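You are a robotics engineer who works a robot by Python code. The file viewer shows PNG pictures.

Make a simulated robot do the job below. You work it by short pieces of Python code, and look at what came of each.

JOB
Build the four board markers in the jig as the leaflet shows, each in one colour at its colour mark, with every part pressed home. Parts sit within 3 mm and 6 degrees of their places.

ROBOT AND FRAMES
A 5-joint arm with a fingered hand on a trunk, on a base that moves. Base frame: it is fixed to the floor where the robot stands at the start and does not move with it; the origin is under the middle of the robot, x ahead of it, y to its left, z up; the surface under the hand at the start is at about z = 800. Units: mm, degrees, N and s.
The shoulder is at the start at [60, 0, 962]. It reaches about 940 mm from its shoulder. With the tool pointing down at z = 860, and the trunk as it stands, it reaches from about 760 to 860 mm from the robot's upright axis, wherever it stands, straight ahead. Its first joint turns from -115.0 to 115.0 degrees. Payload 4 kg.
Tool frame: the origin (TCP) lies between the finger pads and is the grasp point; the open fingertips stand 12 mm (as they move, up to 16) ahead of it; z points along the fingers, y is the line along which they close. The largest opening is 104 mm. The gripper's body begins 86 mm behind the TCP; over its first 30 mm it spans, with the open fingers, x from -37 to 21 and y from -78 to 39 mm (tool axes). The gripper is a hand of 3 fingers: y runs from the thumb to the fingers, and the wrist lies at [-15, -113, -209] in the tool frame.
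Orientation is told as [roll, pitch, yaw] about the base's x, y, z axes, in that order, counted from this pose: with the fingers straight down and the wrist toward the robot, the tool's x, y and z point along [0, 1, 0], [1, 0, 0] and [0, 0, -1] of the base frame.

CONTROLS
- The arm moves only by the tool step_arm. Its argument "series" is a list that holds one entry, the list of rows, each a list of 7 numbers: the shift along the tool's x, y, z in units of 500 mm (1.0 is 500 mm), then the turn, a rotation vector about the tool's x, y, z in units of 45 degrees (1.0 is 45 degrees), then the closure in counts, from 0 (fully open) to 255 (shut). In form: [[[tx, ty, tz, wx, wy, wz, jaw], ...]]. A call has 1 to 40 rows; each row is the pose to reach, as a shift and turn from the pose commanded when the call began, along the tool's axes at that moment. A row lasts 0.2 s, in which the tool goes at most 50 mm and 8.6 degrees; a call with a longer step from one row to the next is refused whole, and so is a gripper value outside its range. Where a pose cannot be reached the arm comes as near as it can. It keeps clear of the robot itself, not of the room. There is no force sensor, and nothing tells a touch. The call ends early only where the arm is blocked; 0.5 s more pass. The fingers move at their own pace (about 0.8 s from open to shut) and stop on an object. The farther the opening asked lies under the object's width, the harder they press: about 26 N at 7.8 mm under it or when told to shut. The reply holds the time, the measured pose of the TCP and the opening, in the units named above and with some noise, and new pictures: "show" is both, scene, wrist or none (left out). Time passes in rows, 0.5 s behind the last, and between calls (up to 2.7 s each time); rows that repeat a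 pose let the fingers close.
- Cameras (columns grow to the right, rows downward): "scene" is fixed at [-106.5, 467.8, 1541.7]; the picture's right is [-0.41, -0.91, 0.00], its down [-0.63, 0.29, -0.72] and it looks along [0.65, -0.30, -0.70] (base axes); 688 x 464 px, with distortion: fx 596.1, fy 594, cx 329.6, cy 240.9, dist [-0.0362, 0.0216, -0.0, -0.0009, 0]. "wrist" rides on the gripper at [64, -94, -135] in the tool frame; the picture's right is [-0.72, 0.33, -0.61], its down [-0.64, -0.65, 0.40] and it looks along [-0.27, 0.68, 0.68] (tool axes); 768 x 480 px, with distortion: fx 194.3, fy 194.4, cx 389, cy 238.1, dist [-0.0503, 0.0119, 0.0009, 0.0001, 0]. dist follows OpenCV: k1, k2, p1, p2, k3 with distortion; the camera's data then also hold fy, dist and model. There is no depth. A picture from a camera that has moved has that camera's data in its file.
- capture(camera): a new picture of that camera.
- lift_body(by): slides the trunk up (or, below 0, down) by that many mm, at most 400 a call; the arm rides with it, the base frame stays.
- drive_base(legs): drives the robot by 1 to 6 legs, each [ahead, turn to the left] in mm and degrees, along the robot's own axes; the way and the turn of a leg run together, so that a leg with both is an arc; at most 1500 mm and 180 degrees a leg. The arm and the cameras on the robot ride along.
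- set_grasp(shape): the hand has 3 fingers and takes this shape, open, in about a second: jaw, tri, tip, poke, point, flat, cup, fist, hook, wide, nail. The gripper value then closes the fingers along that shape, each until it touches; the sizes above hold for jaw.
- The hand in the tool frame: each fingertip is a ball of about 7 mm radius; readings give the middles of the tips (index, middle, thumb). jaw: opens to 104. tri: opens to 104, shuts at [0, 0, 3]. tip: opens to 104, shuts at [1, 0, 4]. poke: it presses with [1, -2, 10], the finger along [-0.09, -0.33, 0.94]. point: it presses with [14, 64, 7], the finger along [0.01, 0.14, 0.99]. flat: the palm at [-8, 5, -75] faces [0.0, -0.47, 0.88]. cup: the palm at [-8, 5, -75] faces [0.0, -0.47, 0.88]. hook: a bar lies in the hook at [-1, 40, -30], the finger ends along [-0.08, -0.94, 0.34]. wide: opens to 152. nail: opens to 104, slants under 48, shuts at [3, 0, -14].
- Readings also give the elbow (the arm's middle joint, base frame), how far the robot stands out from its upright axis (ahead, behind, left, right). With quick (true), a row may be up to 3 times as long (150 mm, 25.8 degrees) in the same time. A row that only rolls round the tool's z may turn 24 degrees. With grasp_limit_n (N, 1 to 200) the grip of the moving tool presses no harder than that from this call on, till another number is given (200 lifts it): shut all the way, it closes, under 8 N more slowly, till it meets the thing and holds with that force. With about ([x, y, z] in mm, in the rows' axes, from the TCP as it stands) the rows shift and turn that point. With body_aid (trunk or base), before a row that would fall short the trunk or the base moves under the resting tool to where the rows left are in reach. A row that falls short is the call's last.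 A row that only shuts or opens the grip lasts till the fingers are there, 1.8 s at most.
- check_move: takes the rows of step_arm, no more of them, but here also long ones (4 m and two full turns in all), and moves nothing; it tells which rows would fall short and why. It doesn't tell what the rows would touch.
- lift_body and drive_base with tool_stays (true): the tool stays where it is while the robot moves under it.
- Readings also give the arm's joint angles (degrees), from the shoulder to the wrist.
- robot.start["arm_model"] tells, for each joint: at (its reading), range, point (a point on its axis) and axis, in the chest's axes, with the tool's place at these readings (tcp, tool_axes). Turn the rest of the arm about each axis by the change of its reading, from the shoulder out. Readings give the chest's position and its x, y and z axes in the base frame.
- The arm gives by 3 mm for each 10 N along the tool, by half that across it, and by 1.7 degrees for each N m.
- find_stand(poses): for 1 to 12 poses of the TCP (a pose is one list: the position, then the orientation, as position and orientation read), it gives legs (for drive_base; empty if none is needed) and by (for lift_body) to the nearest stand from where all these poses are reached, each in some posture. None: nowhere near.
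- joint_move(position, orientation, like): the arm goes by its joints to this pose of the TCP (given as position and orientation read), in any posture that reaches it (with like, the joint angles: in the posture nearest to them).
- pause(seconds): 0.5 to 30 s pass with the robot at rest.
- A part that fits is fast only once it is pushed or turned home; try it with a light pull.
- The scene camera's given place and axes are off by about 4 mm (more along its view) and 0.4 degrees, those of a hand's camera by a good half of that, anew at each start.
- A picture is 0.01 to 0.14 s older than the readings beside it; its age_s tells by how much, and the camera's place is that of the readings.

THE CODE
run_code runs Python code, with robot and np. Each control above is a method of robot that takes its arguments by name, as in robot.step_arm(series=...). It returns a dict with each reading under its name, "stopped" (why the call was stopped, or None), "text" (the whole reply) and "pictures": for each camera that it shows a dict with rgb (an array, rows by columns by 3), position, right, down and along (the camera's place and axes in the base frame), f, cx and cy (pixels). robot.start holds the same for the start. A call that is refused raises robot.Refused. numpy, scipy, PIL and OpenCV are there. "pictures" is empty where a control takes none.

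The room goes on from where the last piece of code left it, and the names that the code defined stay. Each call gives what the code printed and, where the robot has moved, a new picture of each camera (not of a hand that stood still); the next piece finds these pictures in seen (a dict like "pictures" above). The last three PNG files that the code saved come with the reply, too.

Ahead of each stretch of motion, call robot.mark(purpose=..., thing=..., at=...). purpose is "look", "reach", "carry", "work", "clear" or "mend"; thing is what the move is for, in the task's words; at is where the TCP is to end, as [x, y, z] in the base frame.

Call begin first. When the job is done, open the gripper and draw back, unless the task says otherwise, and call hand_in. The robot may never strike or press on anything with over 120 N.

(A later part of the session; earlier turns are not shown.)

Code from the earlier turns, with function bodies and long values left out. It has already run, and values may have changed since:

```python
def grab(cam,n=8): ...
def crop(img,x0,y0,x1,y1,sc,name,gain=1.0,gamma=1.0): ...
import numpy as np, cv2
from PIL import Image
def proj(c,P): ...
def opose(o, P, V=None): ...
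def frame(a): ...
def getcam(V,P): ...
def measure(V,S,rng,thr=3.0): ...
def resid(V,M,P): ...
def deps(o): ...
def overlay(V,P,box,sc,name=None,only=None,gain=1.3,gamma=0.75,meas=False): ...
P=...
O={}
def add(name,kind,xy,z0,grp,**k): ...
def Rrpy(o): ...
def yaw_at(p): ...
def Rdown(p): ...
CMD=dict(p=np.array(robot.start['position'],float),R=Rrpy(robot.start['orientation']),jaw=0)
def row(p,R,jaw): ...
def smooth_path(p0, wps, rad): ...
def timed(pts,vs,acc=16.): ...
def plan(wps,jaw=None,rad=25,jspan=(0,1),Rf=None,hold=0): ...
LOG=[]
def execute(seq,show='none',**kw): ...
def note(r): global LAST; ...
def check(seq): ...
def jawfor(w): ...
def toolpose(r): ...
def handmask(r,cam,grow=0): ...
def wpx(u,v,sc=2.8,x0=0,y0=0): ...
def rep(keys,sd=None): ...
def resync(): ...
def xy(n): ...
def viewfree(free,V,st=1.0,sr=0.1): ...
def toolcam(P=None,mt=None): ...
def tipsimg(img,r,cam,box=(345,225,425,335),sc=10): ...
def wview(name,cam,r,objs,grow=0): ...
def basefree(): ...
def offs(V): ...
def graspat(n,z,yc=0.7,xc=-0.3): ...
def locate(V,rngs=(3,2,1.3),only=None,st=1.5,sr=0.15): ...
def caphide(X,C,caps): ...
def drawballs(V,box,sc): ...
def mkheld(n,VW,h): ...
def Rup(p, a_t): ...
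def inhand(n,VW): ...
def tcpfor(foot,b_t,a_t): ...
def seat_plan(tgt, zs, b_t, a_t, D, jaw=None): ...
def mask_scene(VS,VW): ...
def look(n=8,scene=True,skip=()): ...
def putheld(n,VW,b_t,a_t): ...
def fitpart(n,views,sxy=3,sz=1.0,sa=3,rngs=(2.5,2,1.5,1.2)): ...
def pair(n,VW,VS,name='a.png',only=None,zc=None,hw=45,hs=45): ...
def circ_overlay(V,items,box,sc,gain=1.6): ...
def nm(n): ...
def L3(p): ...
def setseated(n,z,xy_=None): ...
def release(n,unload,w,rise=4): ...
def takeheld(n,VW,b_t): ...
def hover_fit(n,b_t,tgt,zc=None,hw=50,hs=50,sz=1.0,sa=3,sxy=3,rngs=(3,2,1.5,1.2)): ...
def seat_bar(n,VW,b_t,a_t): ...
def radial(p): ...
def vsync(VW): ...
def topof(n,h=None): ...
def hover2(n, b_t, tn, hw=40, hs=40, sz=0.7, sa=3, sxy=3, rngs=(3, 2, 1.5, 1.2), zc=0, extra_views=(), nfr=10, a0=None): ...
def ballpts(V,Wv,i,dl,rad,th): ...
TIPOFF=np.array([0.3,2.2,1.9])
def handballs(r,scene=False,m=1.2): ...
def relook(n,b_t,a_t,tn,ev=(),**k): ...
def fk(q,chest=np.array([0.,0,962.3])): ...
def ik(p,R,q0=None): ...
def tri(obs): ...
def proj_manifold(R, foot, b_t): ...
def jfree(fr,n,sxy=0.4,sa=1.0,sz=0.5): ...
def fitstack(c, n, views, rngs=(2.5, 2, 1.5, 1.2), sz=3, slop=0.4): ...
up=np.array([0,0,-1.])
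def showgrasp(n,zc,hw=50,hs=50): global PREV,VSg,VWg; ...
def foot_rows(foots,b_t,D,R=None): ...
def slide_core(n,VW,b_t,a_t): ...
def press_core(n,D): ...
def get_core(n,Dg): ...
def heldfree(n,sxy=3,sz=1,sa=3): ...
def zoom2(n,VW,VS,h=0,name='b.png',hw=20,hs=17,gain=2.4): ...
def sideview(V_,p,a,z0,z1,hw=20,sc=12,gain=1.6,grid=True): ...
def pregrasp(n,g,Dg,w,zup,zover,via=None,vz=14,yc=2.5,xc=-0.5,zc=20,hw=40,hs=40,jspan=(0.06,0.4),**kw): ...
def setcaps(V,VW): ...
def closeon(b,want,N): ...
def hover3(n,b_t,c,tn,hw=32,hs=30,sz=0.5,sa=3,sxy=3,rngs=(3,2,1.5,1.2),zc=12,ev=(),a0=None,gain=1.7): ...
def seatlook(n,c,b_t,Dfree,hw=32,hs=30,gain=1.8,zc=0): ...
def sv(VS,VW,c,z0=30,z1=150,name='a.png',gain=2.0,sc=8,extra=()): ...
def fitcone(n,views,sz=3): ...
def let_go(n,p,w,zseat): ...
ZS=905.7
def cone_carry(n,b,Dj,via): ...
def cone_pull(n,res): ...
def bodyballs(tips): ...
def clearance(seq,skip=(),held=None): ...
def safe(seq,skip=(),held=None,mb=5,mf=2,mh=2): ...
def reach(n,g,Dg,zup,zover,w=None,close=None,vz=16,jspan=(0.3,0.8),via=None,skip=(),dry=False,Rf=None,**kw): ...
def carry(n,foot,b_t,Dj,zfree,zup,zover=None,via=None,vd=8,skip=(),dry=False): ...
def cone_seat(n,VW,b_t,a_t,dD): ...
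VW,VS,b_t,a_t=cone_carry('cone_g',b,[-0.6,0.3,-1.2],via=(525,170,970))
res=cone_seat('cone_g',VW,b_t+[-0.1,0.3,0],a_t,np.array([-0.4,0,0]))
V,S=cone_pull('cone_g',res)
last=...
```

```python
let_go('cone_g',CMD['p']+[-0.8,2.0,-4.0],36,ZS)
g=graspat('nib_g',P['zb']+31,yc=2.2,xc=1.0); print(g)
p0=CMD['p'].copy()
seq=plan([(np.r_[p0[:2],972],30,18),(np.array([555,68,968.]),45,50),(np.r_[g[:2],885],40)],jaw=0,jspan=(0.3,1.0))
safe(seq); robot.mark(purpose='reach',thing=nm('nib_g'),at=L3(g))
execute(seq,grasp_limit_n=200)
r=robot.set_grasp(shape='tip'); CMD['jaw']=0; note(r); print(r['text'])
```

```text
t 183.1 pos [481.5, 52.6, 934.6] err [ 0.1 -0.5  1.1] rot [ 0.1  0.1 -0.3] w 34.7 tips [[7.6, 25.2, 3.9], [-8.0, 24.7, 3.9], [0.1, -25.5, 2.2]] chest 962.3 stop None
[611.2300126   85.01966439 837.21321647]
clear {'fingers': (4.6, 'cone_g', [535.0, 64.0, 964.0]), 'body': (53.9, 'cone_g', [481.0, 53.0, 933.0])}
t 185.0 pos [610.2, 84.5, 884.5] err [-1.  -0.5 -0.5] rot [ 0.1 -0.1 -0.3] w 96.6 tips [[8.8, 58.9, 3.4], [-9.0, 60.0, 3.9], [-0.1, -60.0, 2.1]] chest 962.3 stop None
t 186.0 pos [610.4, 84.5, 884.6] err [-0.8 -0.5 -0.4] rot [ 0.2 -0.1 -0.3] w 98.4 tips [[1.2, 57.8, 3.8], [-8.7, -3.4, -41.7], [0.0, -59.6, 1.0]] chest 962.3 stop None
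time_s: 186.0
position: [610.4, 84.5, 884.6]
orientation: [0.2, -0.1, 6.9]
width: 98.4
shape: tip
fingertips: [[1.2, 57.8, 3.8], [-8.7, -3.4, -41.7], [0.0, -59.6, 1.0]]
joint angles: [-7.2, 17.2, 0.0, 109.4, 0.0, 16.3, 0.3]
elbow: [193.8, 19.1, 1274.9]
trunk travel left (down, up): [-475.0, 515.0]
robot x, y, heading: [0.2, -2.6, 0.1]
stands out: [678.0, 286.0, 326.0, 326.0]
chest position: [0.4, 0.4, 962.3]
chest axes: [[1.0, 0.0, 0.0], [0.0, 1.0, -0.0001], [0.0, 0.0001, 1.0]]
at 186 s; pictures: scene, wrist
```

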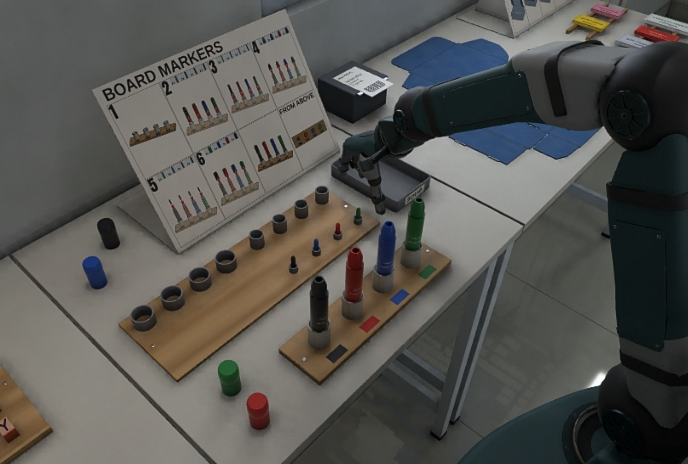

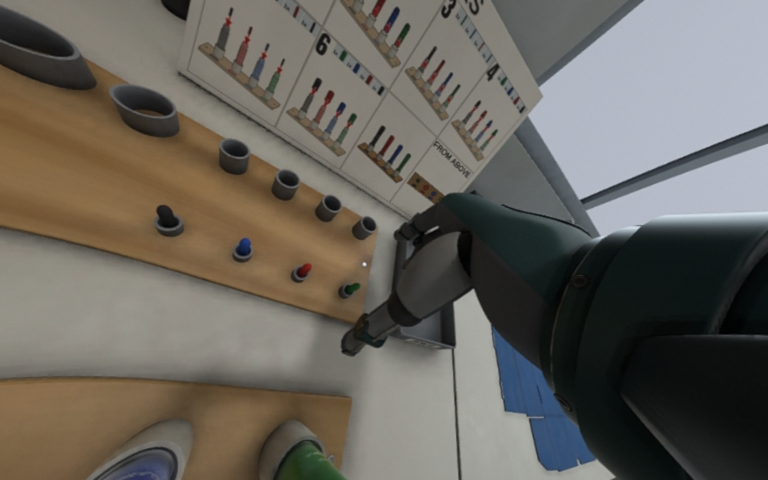

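```python
VW,VS=look(n=12)
im=VW['cam']['rgb']
crop(im,180,0,400,170,6,'a.png',gain=1.5,gamma=0.8)
pair('nib_g',VW,VS,zc=18,hw=22,hs=22,name='b.png')
```

```text
[('W71', 1301, 0.15)]
   corr [-1.34, 0.46, 0.59, 0.03, -0.04, 0.02]
W71 true [610.68  84.91 884.65] cmd-true [0.55 0.11 0.35] rot true-cmd [ 0.11 -0.13 -0.21] reading-true [-0.3 -0.4 -0.1]
at 186 s; pictures: a.png, b.png
```

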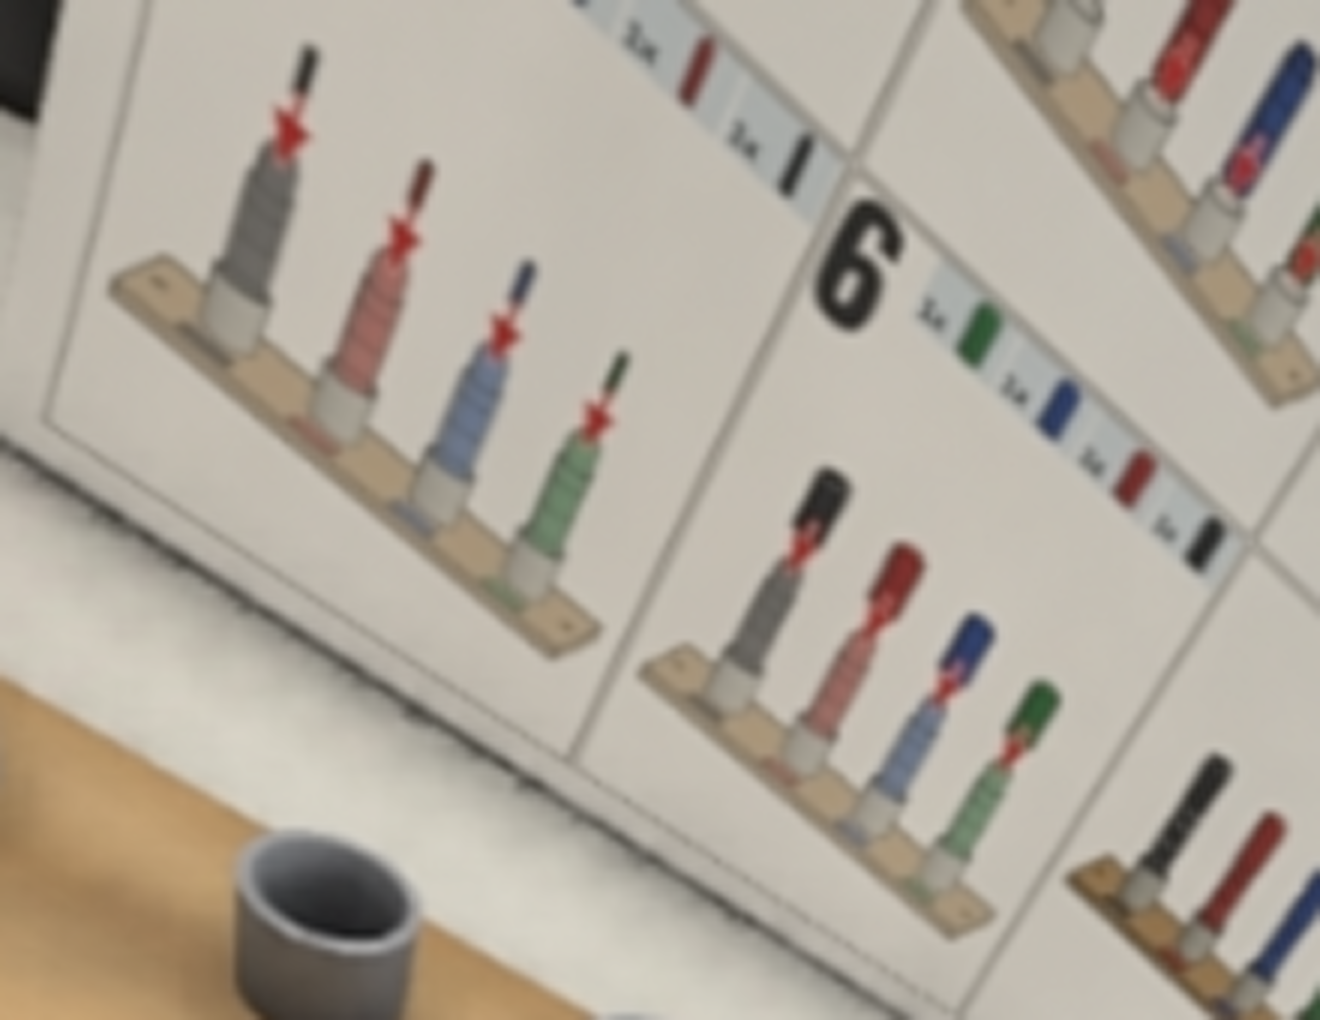

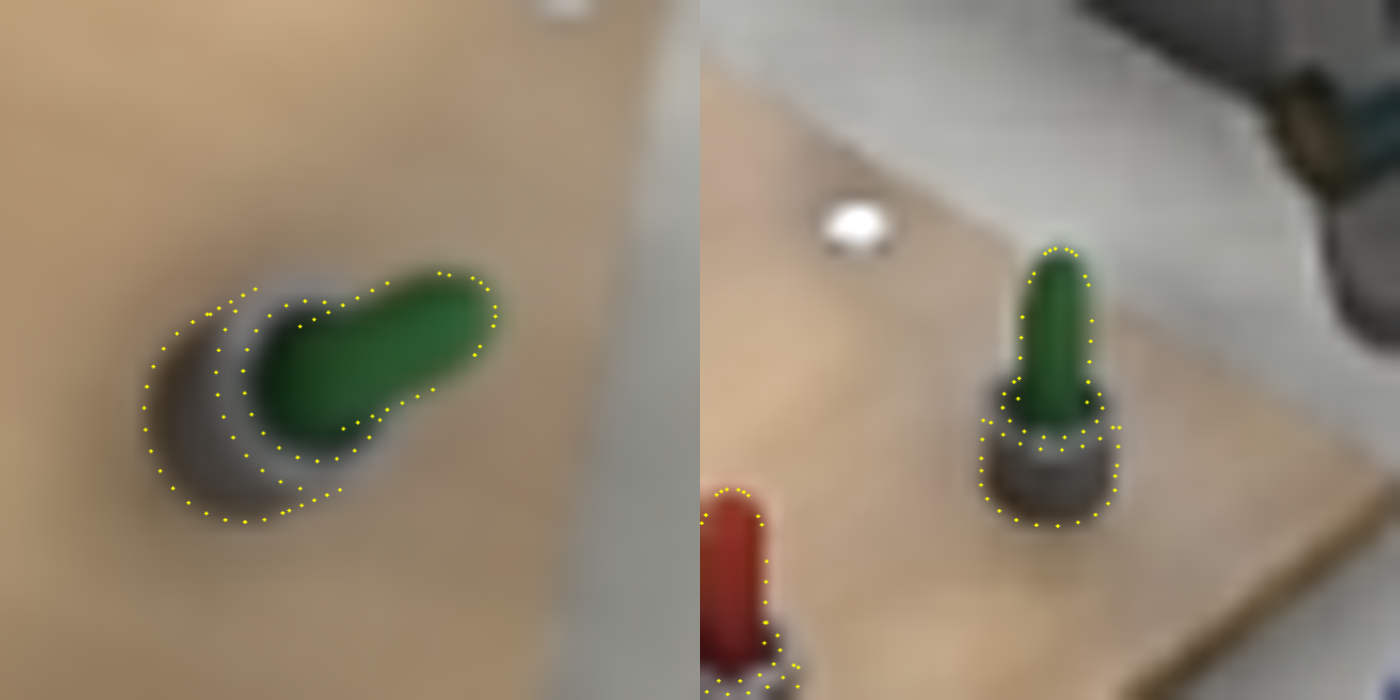

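```python
g=graspat('nib_g',P['zb']+31,yc=2.3,xc=0.7); Dg=np.array([0.2,0.0,-0.5])
seq=plan([(g+Dg,13)],jaw=jawfor(20),jspan=(0.0,0.55)); safe(seq,skip=['nib_g','hn_g'])
execute(seq)
def tipmarks(n,VW,VS,zc=22,hw=30,hs=26,name='g.png',gain=1.8):
    p,a=opose(O[n],P); q=p+a*zc; ims=[]; getcam(VW,P)
    T=VW['_pt']+(np.array(VW['r']['fingertips'])+TIPOFF)@VW['_Rt'].T
    for V,h in((VW,hw),(VS,hs)):
        cam=getcam(V,P); u=np.round(proj(cam,q)[0]).astype(int); sc=int(round(350/h))
        im=np.ascontiguousarray(overlay(V,P,(u[0]-h,u[1]-h,u[0]+h,u[1]+h),sc,gain=gain))
        for t,rr in((T[0],6.8),(T[2],8.1)):
            d=t-cam['position']; d/=np.linalg.norm(d); e1,e2=frame(d)
            for th in np.linspace(0,2*np.pi,24,endpoint=False):
                w=(proj(cam,t+rr*(np.cos(th)*e1+np.sin(th)*e2))[0]-u+h+.5)*sc; cv2.circle(im,(int(w[0]),int(w[1])),2,(0,255,255),-1)
        ims.append(cv2.resize(im,(700,700)))
    Image.fromarray(np.hstack(ims)).save(name)
VW,VS=look(n=10); b=VW['cR'].T@(opose(O['nib_g'],P)[0]-VW['_pt']); print(b.round(2)); tipmarks('nib_g',VW,VS)
```

```text
clear {'fingers': (36.1, 'hc_r', [611.0, 85.0, 866.0]), 'body': (24.3, 'cone_g', [611.0, 85.0, 837.0])}
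t 187.5 pos [612.9, 84.5, 837.9] err [ 1.6 -0.8  1.2] rot [ 0.2 -0.1 -0.4] w 25.0 tips [[1.1, 17.0, 3.9], [-9.3, -4.2, -47.1], [0.3, -21.4, 2.9]] chest 962.3 stop None
[('W72', 1185, 0.14)]
   corr [-1.03, 0.58, 0.08, 0.01, -0.07, 0.1]
W72 true [612.61  85.94 837.24] cmd-true [-1.32 -0.64 -0.53] rot true-cmd [ 0.17 -0.16 -0.21] reading-true [ 0.3 -1.4  0.7]
[ 0.26  0.71 31.03]
at 188 s; pictures: scene, wrist, g.png
```

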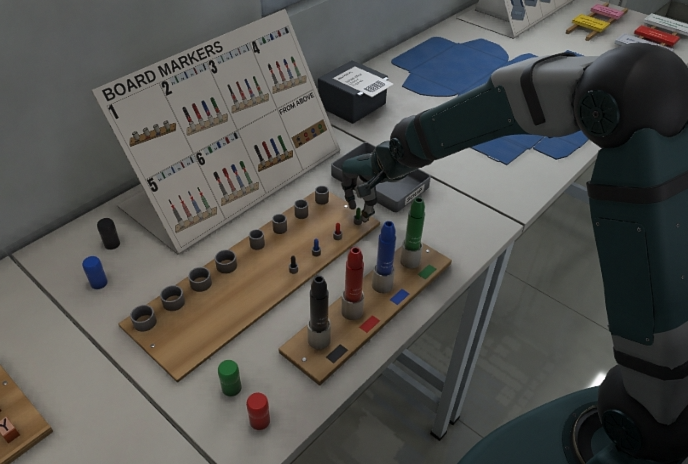

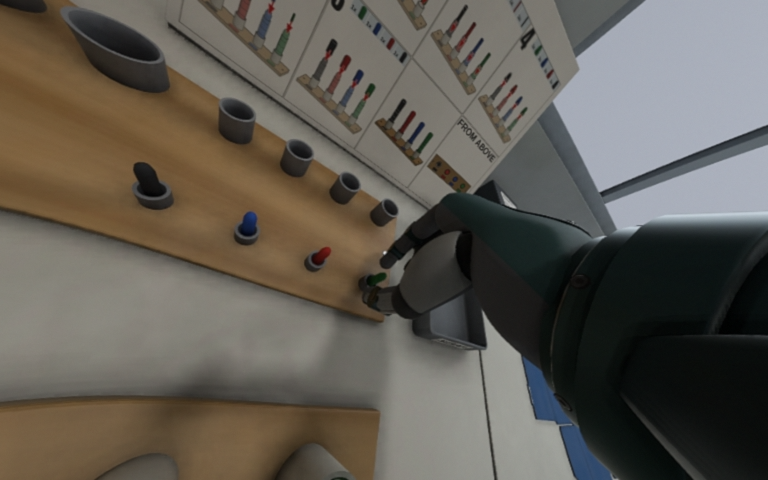

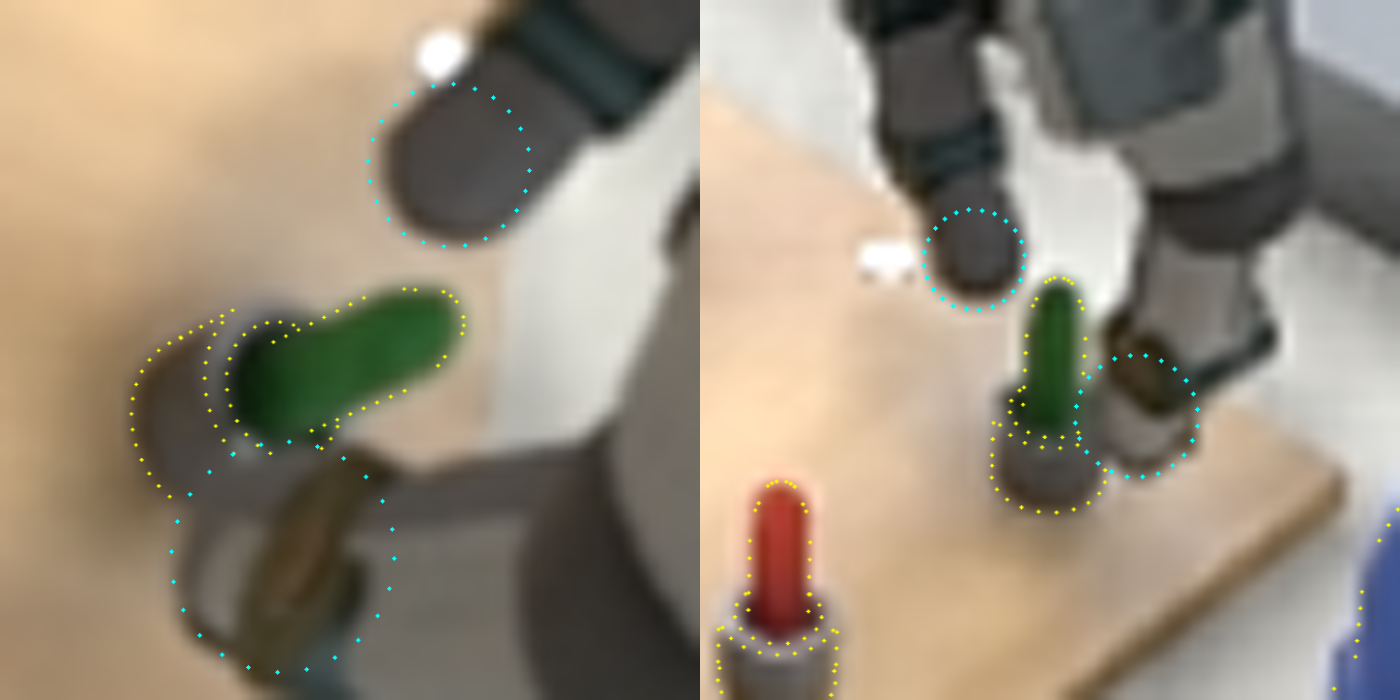

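```python
r=closeon(b,b+[0,0.8,0],4)
VW,VS=look(n=10,skip=['nib_g']); tipmarks('nib_g',VW,VS)
for V_ in (VW,VS):
    for o in V_['objs']:
        if o['name']=='nib_g': o.pop('nofit')
tipmarks('nib_g',VW,VS)
b=VW['cR'].T@(opose(O['nib_g'],P)[0]-VW['_pt']); print(b.round(2))
```

```text
t 189.0 pos [611.0, 85.2, 837.4] err [ 0.5 -0.   0.7] rot [ 0.2 -0.1 -0.4] w 7.1 tips [[0.7, 8.5, 3.4], [-8.7, -4.0, -50.5], [-0.3, -10.3, 1.7]] chest 962.3 stop None
[('W73', 1146, 0.13)]
   corr [1.47, 0.42, 0.41, 0.04, -0.02, 0.01]
W73 true [611.34  85.63 836.93] cmd-true [-0.84 -0.43 -0.21] rot true-cmd [ 0.16 -0.17 -0.22] reading-true [-0.3 -0.4  0.5]
[ 0.41  2.01 30.71]
at 189 s; pictures: scene, wrist, g.png
```

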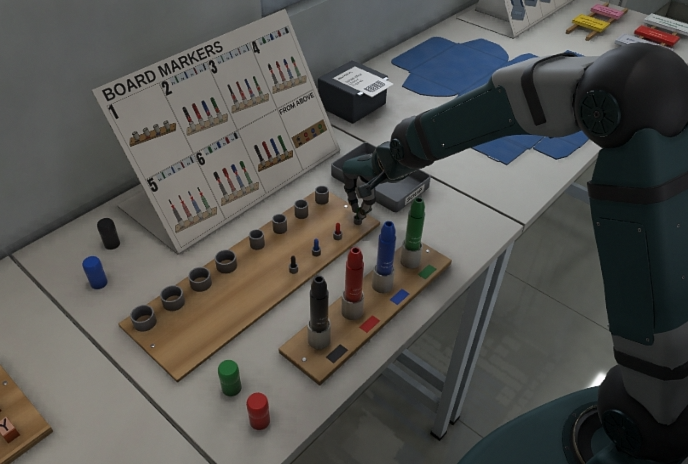

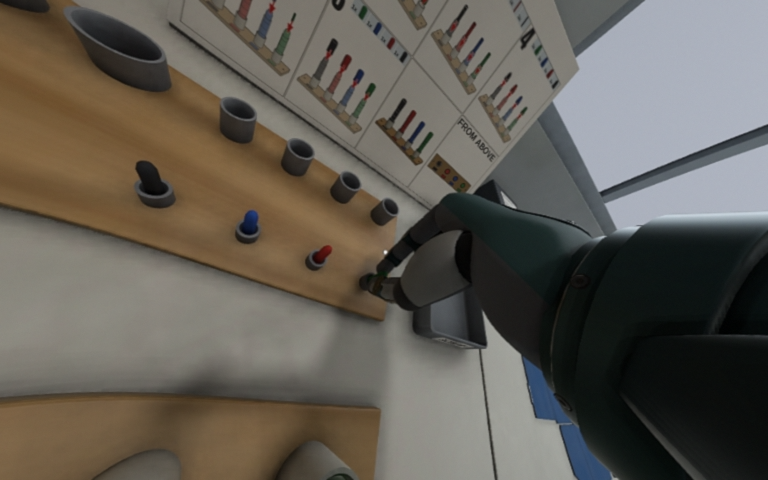

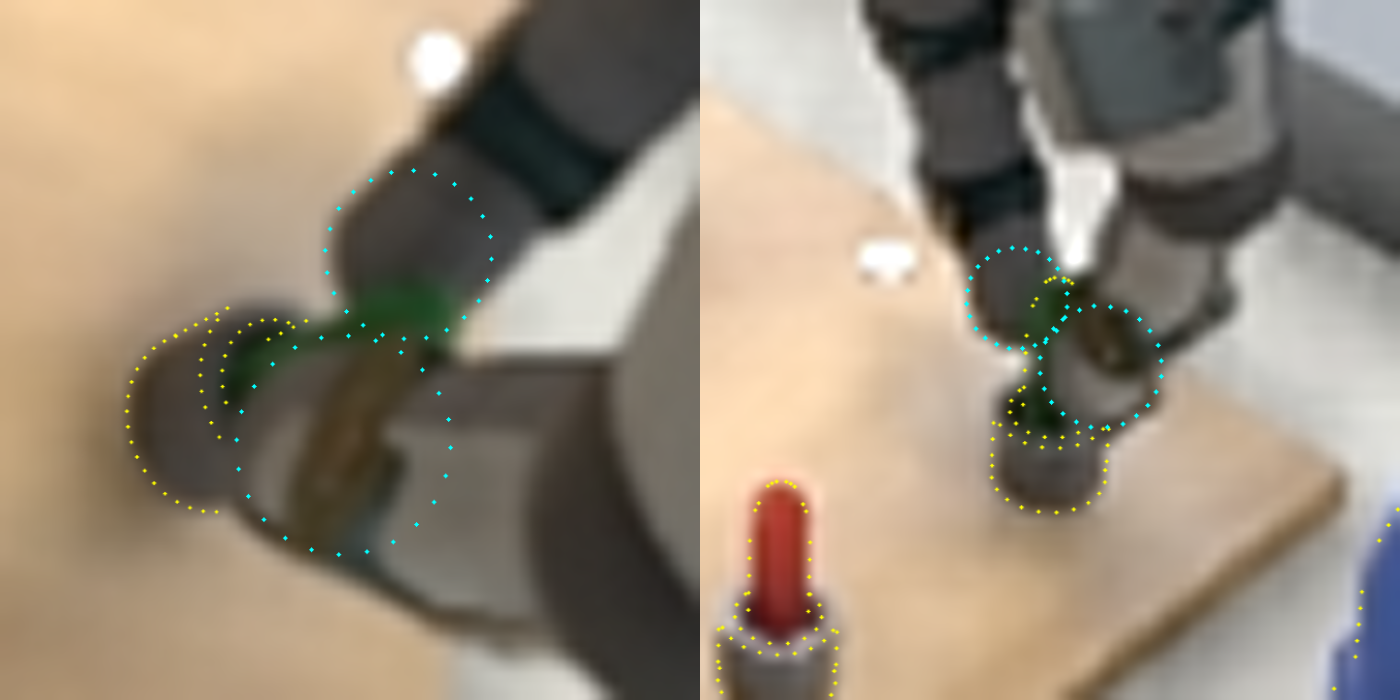

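```python
fitcone('cone_g',[VW,VS],sz=0.3)
PREV=[VW,VS]; VSg=VS; b_t=b.copy()
t=topof('cone_g'); print(t)
carry('nib_g',t+[0,0,4],b_t,np.array([-0.3,0.4,0]),14,975,994,vd=6)
VW,VS,b_t2,a_t=hover3('nib_g',b_t,'g','cone_g',hw=20,hs=20,zc=4,sxy=2,sa=3,sz=1,ev=[VSg],gain=1.8)
```

```text
[('W73', 0, 0), ('S73', 81, 0.18)]
Jbar_g.x=484.69(0.37) Jbar_g.y=50.11(0.34) Jbar_g.ax=-0.11(0.29) Jbar_g.ay=0.36(0.25) Jbar_g.z=810.15(0.10) Jcone_g.x=484.54(0.48) Jcone_g.y=50.77(0.38) Jcone_g.z=905.67(0.30) Jcone_g.ax=-0.22(0.55) Jcone_g.ay=0.16(0.52)
foot above barrel foot 95.52 top [484.38  50.89 947.81]
[484.38124992  50.89189739 947.80838701]
clear {'fingers': (22.3, 'cone_g', [482.0, 51.0, 983.0]), 'body': (23.7, 'cone_g', [610.0, 85.0, 837.0]), 'held': (4.0, 'cone_g', [482.0, 51.0, 983.0])}
t 191.5 pos [483.1, 50.4, 983.1] err [ 1.  -0.3  0.6] rot [ 0.1 -0.2 -0.1] w 5.2 tips [[0.7, 8.5, 3.4], [-9.0, -4.1, -53.4], [0.6, -9.8, 2.3]] chest 962.3 stop None
[('W74', 1934, 0.21)]
   corr [-0.84, 1.63, 0.58, 0.09, 0.08, 0.04]
W74 true [482.79  50.11 982.58] cmd-true [-0.68  0.61 -0.05] rot true-cmd [-0.   -0.12 -0.04] reading-true [0.3 0.3 0.5]
[('W74', 24, 0.32), ('S74', 27, 0.45)]
Hnib_g.x=481.83(0.56) Hnib_g.y=51.79(0.42) Hnib_g.z=951.48(0.86) Hnib_g.ax=3.16(1.49) Hnib_g.ay=-2.36(1.40)
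[('W74', 70, 0.17), ('S74', 68, 0.13), ('S73', 81, 0.18)]
Jbar_g.x=484.83(0.35) Jbar_g.y=50.14(0.30) Jbar_g.ax=0.06(0.26) Jbar_g.ay=0.18(0.22) Jbar_g.z=810.15(0.10) Jcone_g.x=485.03(0.43) Jcone_g.y=50.52(0.31) Jcone_g.z=905.59(0.28) Jcone_g.ax=-0.35(0.60) Jcone_g.ay=-0.06(0.49)
foot above barrel foot 95.44 top [484.78  50.47 947.73]
in hand [ 1.75 -0.81 31.1 ] [-2.61  2.94] foot-target top [-2.94  1.31  3.75] barrel top [484.93  50.47 915.44]
at 191 s; pictures: scene, wrist, a.png
```

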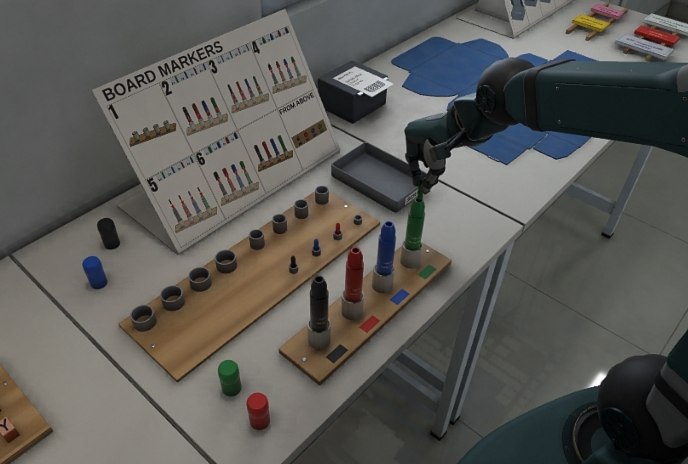

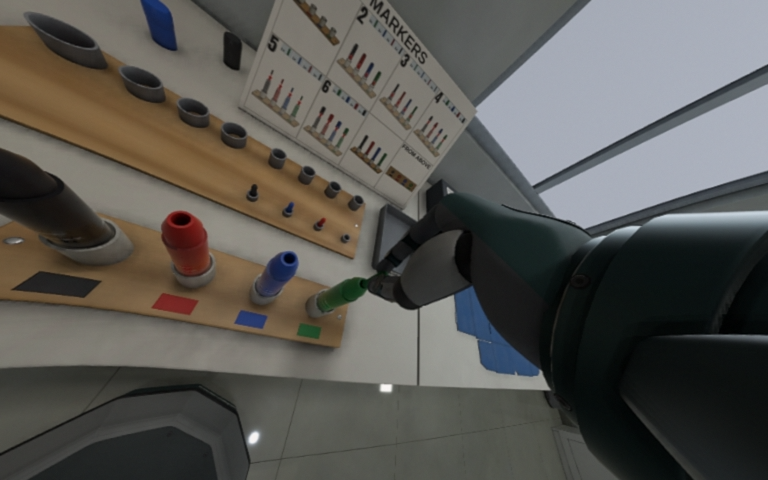

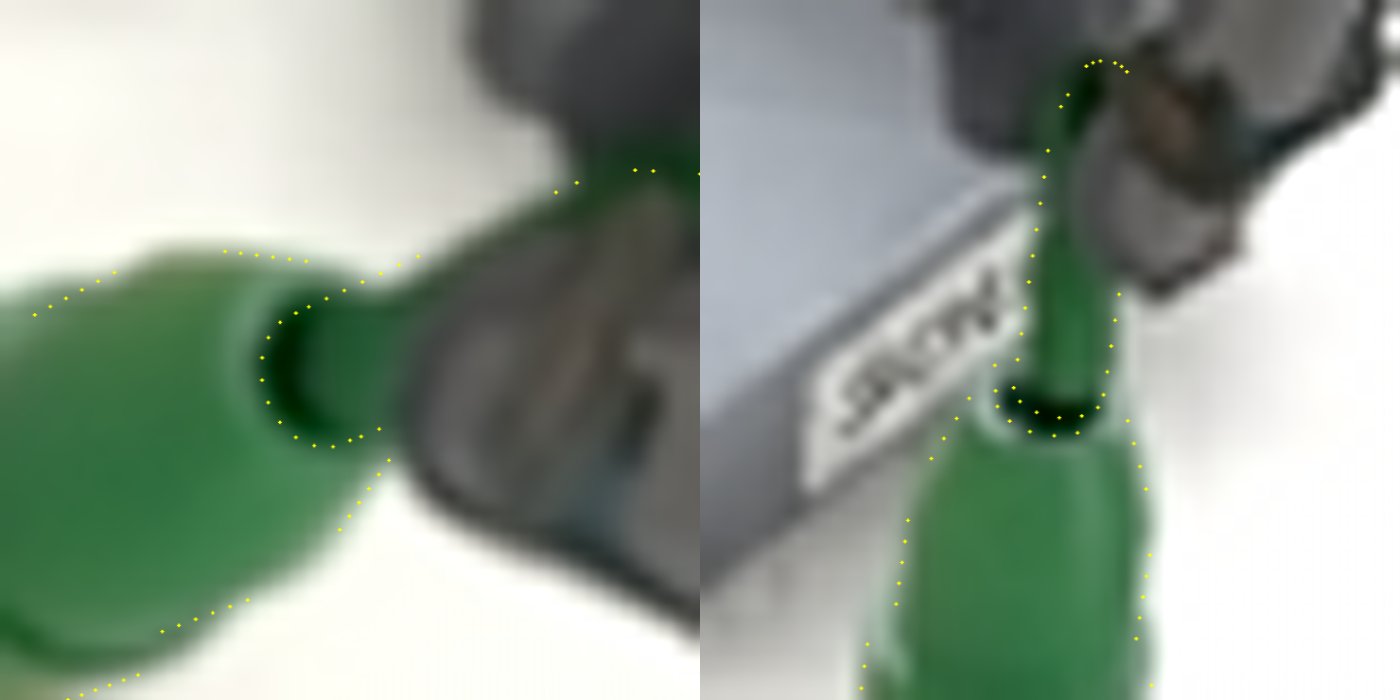

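```python
VW['cam']['rgb']=(VW['cam']['rgb']+2*grab('wrist',20)['rgb'])/3; VS['cam']['rgb']=(VS['cam']['rgb']+2*grab('scene',20)['rgb'])/3
VW.pop('ycc',None); VS.pop('ycc',None)
def raw2(q,views,hs=(16,14),name='a.png',gain=2.0,gamma=0.75):
    ims=[]
    for V_,k in zip(views,hs):
        u=np.round(proj(getcam(V_,P),q)[0]).astype(int); a=np.asarray(V_['cam']['rgb'],np.float32)[u[1]-k:u[1]+k,u[0]-k:u[0]+k]
        a=cv2.resize(a,(700,700),interpolation=cv2.INTER_CUBIC); ims.append((np.clip(a*gain/255,0,1)**gamma*255).astype(np.uint8)); print(u)
    Image.fromarray(np.hstack(ims)).save(name)
raw2(topof('cone_g')+[0,0,10],[VW,VS],hs=(18,16))
```

```text
[368 281]
[419 194]
at 191 s; pictures: a.png
```

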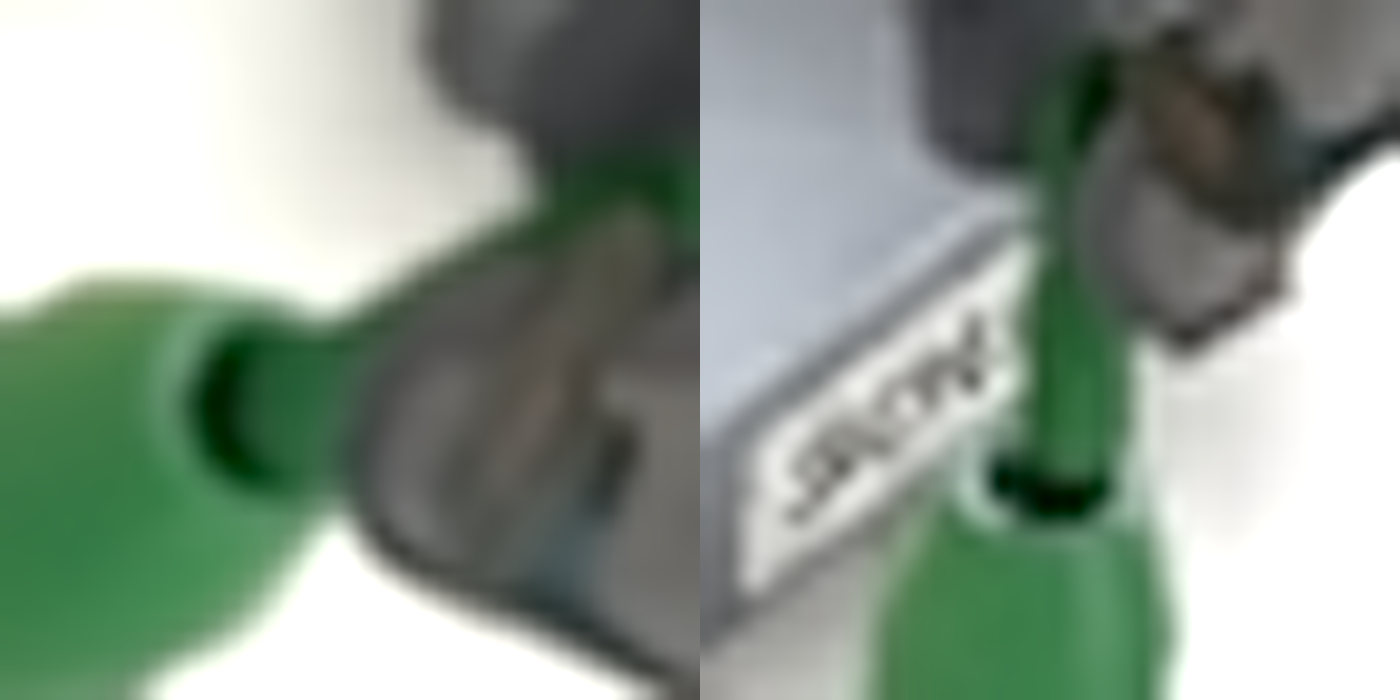

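```python
from scipy.ndimage import gaussian_filter, binary_dilation
def unproj(cam,uv):
    xd=(uv[:,0]-cam['cx'])/cam['f']; yd=(uv[:,1]-cam['cy'])/cam['fy']; x,y=xd.copy(),yd.copy(); k1,k2,p1,p2,k3=cam['dist']
    for _ in range(8):
        r2=x*x+y*y; d=1+k1*r2+k2*r2*r2
        x,y=(xd-2*p1*x*y-p2*(r2+2*x*x))/d,(yd-p1*(r2+2*y*y)-2*p2*x*y)/d
    D=np.c_[x,y,np.ones_like(x)]@cam['R']; return D/np.linalg.norm(D,axis=1,keepdims=True)
def cast(C,D,solids):
    # solids: (p,a,[(r1,z1,r2,z2,label)]) -> label, side coordinate, height
    T=np.full(len(D),1e9); L=np.zeros(len(D),int); S=np.zeros(len(D)); Z=np.zeros(len(D))
    for p,a,segs in solids:
        q=C-p; qz=q@a; qh=q-qz*a; dz=D@a; dh=D-dz[:,None]*a; e=np.cross(a,qh); e/=np.linalg.norm(e)
        hh=(dh*dh).sum(1); qd=dh@qh; qq=qh@qh
        for r1,z1,r2,z2,lab in segs:
            if z1==z2:
                t=(z1-qz)/dz; rr=np.sqrt(np.maximum(qq+2*t*qd+t*t*hh,0)); ok=(rr>=min(r1,r2))&(rr<=max(r1,r2)); r=max(r1,r2); zz=(qh/np.linalg.norm(qh))@((qh+dh*t[:,None]).T)
            else:
                k=(r2-r1)/(z2-z1); r0=r1+k*(qz-z1); A=hh-k*k*dz*dz; B=qd-k*r0*dz; Cc=qq-r0*r0; ds=B*B-A*Cc
                t=(-B-np.sqrt(np.maximum(ds,0)))/A; zz=qz+dz*t; ok=(ds>0)&(zz>=min(z1,z2))&(zz<=max(z1,z2)); r=np.maximum(r1+k*(zz-z1),0.3)
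            ok&=(t>0)&(t<T); T[ok]=t[ok]; L[ok]=lab; S[ok]=((dh@e)*t/r)[ok]; Z[ok]=zz[ok]
    return L,S,Z
def segs_nib(l=1):
    R,H1,Rt,H=[P['nib.'+k] for k in('R','H1','Rt','H')]
    s=[(R-0.4,0,R,0.4,l),(R,0.4,R,H1,l),(R,H1,Rt,H,l)]; th=np.linspace(0,np.pi/2,5)
    return s+[(Rt*np.cos(a),H+Rt*np.sin(a),max(Rt*np.cos(b),0.01),H+Rt*np.sin(b),l) for a,b in zip(th[:-1],th[1:])]
def segs_cone(Ri=None,Rt=None):
    g=lambda k:P['cone.'+k]; Ri=Ri or g('Ri'); Rt=Rt or g('Rt')
    return [(g('R'),-30,g('R'),g('H1'),6),(g('R2'),g('H1'),g('R'),g('H1'),6),(g('R2'),g('H1'),g('R2'),g('H2'),5),(g('R2'),g('H2'),Rt,g('H'),2),(Ri,g('H'),Rt,g('H'),3),(0,g('H'),Ri,g('H'),4)]
class ROI:
    def __init__(s,V,pts,rad,balls,ss=5,pad=4,mm=1.2):
        s.V=V; s.cam=cam=getcam(V,P); u=proj(cam,pts); sc=cam['f']/((np.mean(pts,0)-cam['position'])@cam['R'][2]); m=rad*sc
        s.x0,s.y0=np.floor(u.min(0)-m-pad).astype(int); x1,y1=np.ceil(u.max(0)+m+pad).astype(int); s.w,s.h=x1-s.x0,y1-s.y0; s.ss=ss
        s.im=np.asarray(V['cam']['rgb'],float)[s.y0:y1,s.x0:x1]
        X,Y=np.meshgrid(s.x0-.5+(np.arange(s.w*ss)+.5)/ss,s.y0-.5+(np.arange(s.h*ss)+.5)/ss)
        rs=np.random.RandomState(0); s.uv=np.c_[X.ravel(),Y.ravel()]+rs.uniform(-.5,.5,(X.size,2))/ss; s.D=unproj(cam,s.uv)
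        x,y=np.meshgrid(s.x0+np.arange(s.w),s.y0+np.arange(s.h)); d=np.min([np.hypot(x-a,y-b) for a,b in u],0); w=d<m
        Dp=unproj(cam,np.c_[x.ravel(),y.ravel()].astype(float))
        for b in balls:
            v=b[:3]-cam['position']; w&=~(np.linalg.norm(np.cross(Dp,v),axis=1)<b[3]+mm/sc).reshape(s.h,s.w)
        s.mask=w; s.X=((s.uv[:,0]-s.x0)/s.w*2-1); s.Y=((s.uv[:,1]-s.y0)/s.h*2-1)
    def model(s,solids,sig,sh,shift=np.zeros(3),wt=None):
        L,S,Z=cast(s.cam['position']+shift,s.D,solids); B=[]
        for l in np.unique(L):
            m=(L==l).astype(float)
            if l==0: B+=[m,m*s.X,m*s.Y]
            elif l==4: B+=[m]
            elif l==3: B+=[m,m*S,m*Z/6]
            else: B+=[m,m*S,m*S*S,m*(Z-Z[L==l].mean())/10]
        B=np.array(B).reshape(len(B),s.h,s.ss,s.w,s.ss).mean((2,4))
        G=lambda a,sg:gaussian_filter(a,(0,sg,sg),mode='nearest')
        B=G(B,sig); B=B+sh*(B-G(B,1.2))
        Y=s.im@[.299,.587,.114]; Cg=s.im[...,1]-Y; Cr=s.im[...,0]-s.im[...,2]; out=[]; fitim=[]
        for ch,(I,Bc,k) in enumerate(((Y,B,1),(Cg,G(B,0.7),2.0),(Cr,G(B,0.7),0.8))):
            A=Bc[:,s.mask].T; y=I[s.mask]; w=np.ones(len(y)) if wt is None else wt[ch]
            reg=np.eye(A.shape[1])*0.02
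            c=np.linalg.solve((A*w[:,None]).T@A+reg,(A*w[:,None]).T@y); out.append((A@c-y)*k*np.sqrt(w)); fitim.append(np.tensordot(c,Bc,1))
        s.fit=fitim; s.L=L; return out
    def show(s,size=460,gain=1.8):
        Y,Cg,Cr=s.fit; G=Y+Cg; R=(Y-.587*G+.114*Cr)/.413; M=np.stack([R,G,R-Cr],2); ims=[]
        for a in(s.im,M,128/gain*0.8+(s.im-M)*2):
            a=a*np.where(s.mask,1,0.55)[...,None] if a is not s.im else a
            ims.append((np.clip(cv2.resize(a.astype(np.float32),(size,size*s.h//s.w),interpolation=cv2.INTER_CUBIC)*gain/255,0,1)**.75*255).astype(np.uint8))
        return np.hstack(ims)
def rcfit(rois,build,x0,sd,step,its=8,sigY=2.5):
    # build(x)->solids ; extra per-roi params: sig, sharp, shift right, shift down (mm)
    n=len(x0); x=np.r_[x0,np.tile([0.7,0.4,0,0],len(rois))]; pr=x.copy(); SD=np.r_[sd,np.tile([0.3,0.6,0.25,0.25],len(rois))]; ST=np.r_[step,np.tile([0.05,0.05,0.15,0.15],len(rois))]
    W=[None]*len(rois)
    def res(x,W):
        so=build(x[:n]); o=[]
        for k,R_ in enumerate(rois):
            e=x[n+4*k:n+4*k+4]; o.append(R_.model(so,max(e[0],0.3),e[1],R_.cam['R'][0]*e[2]+R_.cam['R'][1]*e[3],W[k]))
        return o
    flat=lambda o,x:np.r_[np.concatenate([np.concatenate(a) for a in o])/(sigY*2),(x-pr)/SD]
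    for it in range(its):
        if it>0:
            o=res(x,[None]*len(rois)); W=[[1/(1+(r/(2.5*sigY*(2 if it<3 else 1)))**2) for r in a] for a in o]
        r0=flat(res(x,W),x); J=[]
        for j in range(len(x)):
            d=np.zeros(len(x)); d[j]=ST[j]; J.append((flat(res(x+d,W),x+d)-flat(res(x-d,W),x-d))/(2*ST[j]))
        J=np.array(J).T; H=J.T@J; dx=-np.linalg.solve(H,J.T@r0); x=x+np.clip(dx,-ST*6,ST*6)
    o=res(x,W); print('rms',[np.round([np.sqrt(np.mean(r**2)) for r in a],1).tolist() for a in o],'psf/shift',x[n:].round(2))
    return x[:n],np.sqrt(np.diag(np.linalg.inv(H)))[:n],np.linalg.inv(H)[:n,:n]
def ax_(ax,ay): a=np.array([np.tan(np.radians(ax)),np.tan(np.radians(ay)),1.]); return a/np.linalg.norm(a)
def fingerballs(VW):
    getcam(VW,P); T=np.array(VW['r']['fingertips'])+TIPOFF; B=[]
    for f in np.linspace(0,1,6):
        B.append(np.r_[T[2]+np.array([0,-8,-22])*f,8.1+2*f]); B.append(np.r_[T[0]+np.array([0,9,-16])*f,6.8+f])
    B=np.array(B); return np.c_[VW['_pt']+B[:,:3]@VW['_Rt'].T,B[:,3]]
def nibfit(c,VW,VS,b0,zsd=0.3,name='a.png',its=7,grip=(0.6,2.2),gz=5.0,zr=(-5,16)):
    top=topof('cone_'+c); getcam(VW,P); f0=VW['_pt']+VW['cR']@b0; ac=opose(O['cone_'+c],P)[1]
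    pts=np.array([top+[0,0,z] for z in np.linspace(zr[0],zr[1],8)]); B=fingerballs(VW)
    rois=[ROI(V_,pts,rad,B) for V_,rad in((VW,8.5),(VS,8.5))]
    gp=VW['_pt']+VW['cR']@np.array([grip[0],grip[1],gz])
    def build(x):
        t=np.r_[x[5:7],top[2]]; f=np.r_[x[5:7]+x[:2],x[2]]; a=np.r_[x[3:5],gp[2]]-f; a/=np.linalg.norm(a)
        return [(f,a,segs_nib()),(t-ac*P['cone.H'],ac,segs_cone(x[7],x[8]))]
    x0=np.r_[f0[:2]-top[:2],f0[2],gp[:2],top[:2],P['cone.Ri'],P['cone.Rt']]
    x,sd,C=rcfit(rois,build,x0,[2,2,zsd,0.7,0.7,0.5,0.5,0.3,0.3],[.15]*7+[.1,.1],its=its)
    f,a,_=build(x)[0]; b=VW['cR'].T@(f-VW['_pt']); at=VW['cR'].T@a
    print('foot-hole',x[:2].round(2),'+-',sd[:2].round(2),'gap %.2f'%(x[2]-top[2]),'hole',x[5:7].round(2),'Ri,Rt',x[7:].round(2),'in hand',b.round(2),'tilt',np.degrees(at[:2]).round(1),'grip pt',(VW['cR'].T@(np.r_[x[3:5],gp[2]]-VW['_pt'])).round(2))
    Image.fromarray(np.vstack([R_.show() for R_ in rois])).save(name)
    return b,at,np.r_[x[5:7],top[2]]
import time; t0=time.time()
out=nibfit('g',VW,VS,b_t+[0,-0.8,0]); print(time.time()-t0)
```

```text
rms [[1.9, 1.1, 0.6], [3.5, 0.7, 0.6]] psf/shift [ 0.74  0.29  0.1  -0.12  0.55  0.43  0.02 -0.31]
foot-hole [-1.56 -0.57] +- [0.31 0.25] gap 3.98 hole [485.05  50.45] Ri,Rt [4.77 6.54] in hand [-0.29  0.67 30.87] tilt [0.4 4.6] grip pt [-0.09  2.74  5.  ]
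15.428805351257324
at 191 s; pictures: a.png
```

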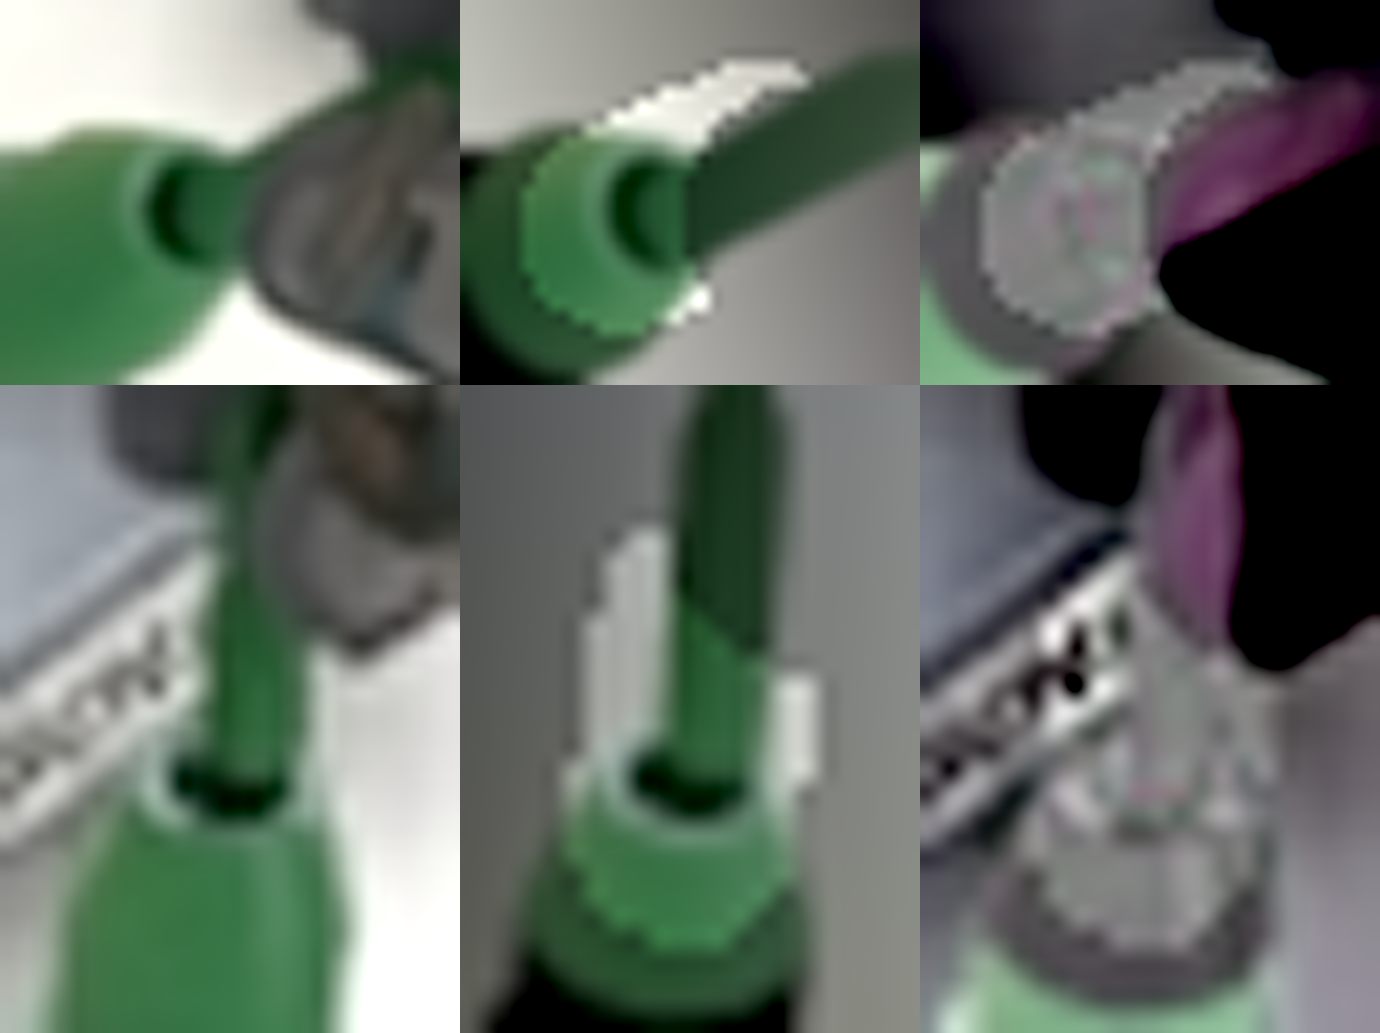

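```python
b_n,a_n,hole=out
def niblook(c,b0,n=16,**kw):
    nn='nib_'+c; O[nn]['gone']=True; VW,VS=look(n=n); O[nn].pop('gone'); putheld(nn,VW,b0,up)
    return VW,VS,nibfit(c,VW,VS,b0,**kw)
D=np.array([-0.7,0.3,-0.3])
robot.mark(purpose='carry',thing=nm('nib_g'),at=L3(hole+[0,0,12]))
execute(foot_rows([hole+[0,0,1.2]],b_n,D))
VW,VS,out=niblook('g',b_n,its=5)
```

```text
t 192.0 pos [483.7, 51.1, 979.4] err [ 0.1  0.1 -0.1] rot [ 0.1 -0.1 -0.1] w 5.2 tips [[0.7, 8.5, 3.4], [-9.0, -4.1, -53.4], [0.6, -9.8, 2.3]] chest 962.3 stop None
[('W75', 1949, 0.19)]
   corr [-0.01, -1.34, 1.25, 0.05, -0.04, 0.01]
W75 true [484.    50.68 979.48] cmd-true [-0.35  0.3   0.01] rot true-cmd [-0.   -0.06 -0.06] reading-true [-0.3  0.4 -0.1]
rms [[2.0, 0.8, 0.4], [3.5, 0.7, 0.5]] psf/shift [ 0.7   0.06 -0.11 -0.09  0.5   0.34 -0.08 -0.01]
foot-hole [-0.21 -0.12] +- [0.38 0.24] gap 0.86 hole [484.84  50.69] Ri,Rt [4.88 6.68] in hand [-0.17  0.62 30.9 ] tilt [0.4 1.8] grip pt [0.01 1.43 5.  ]
at 192 s; pictures: scene, wrist, a.png
```

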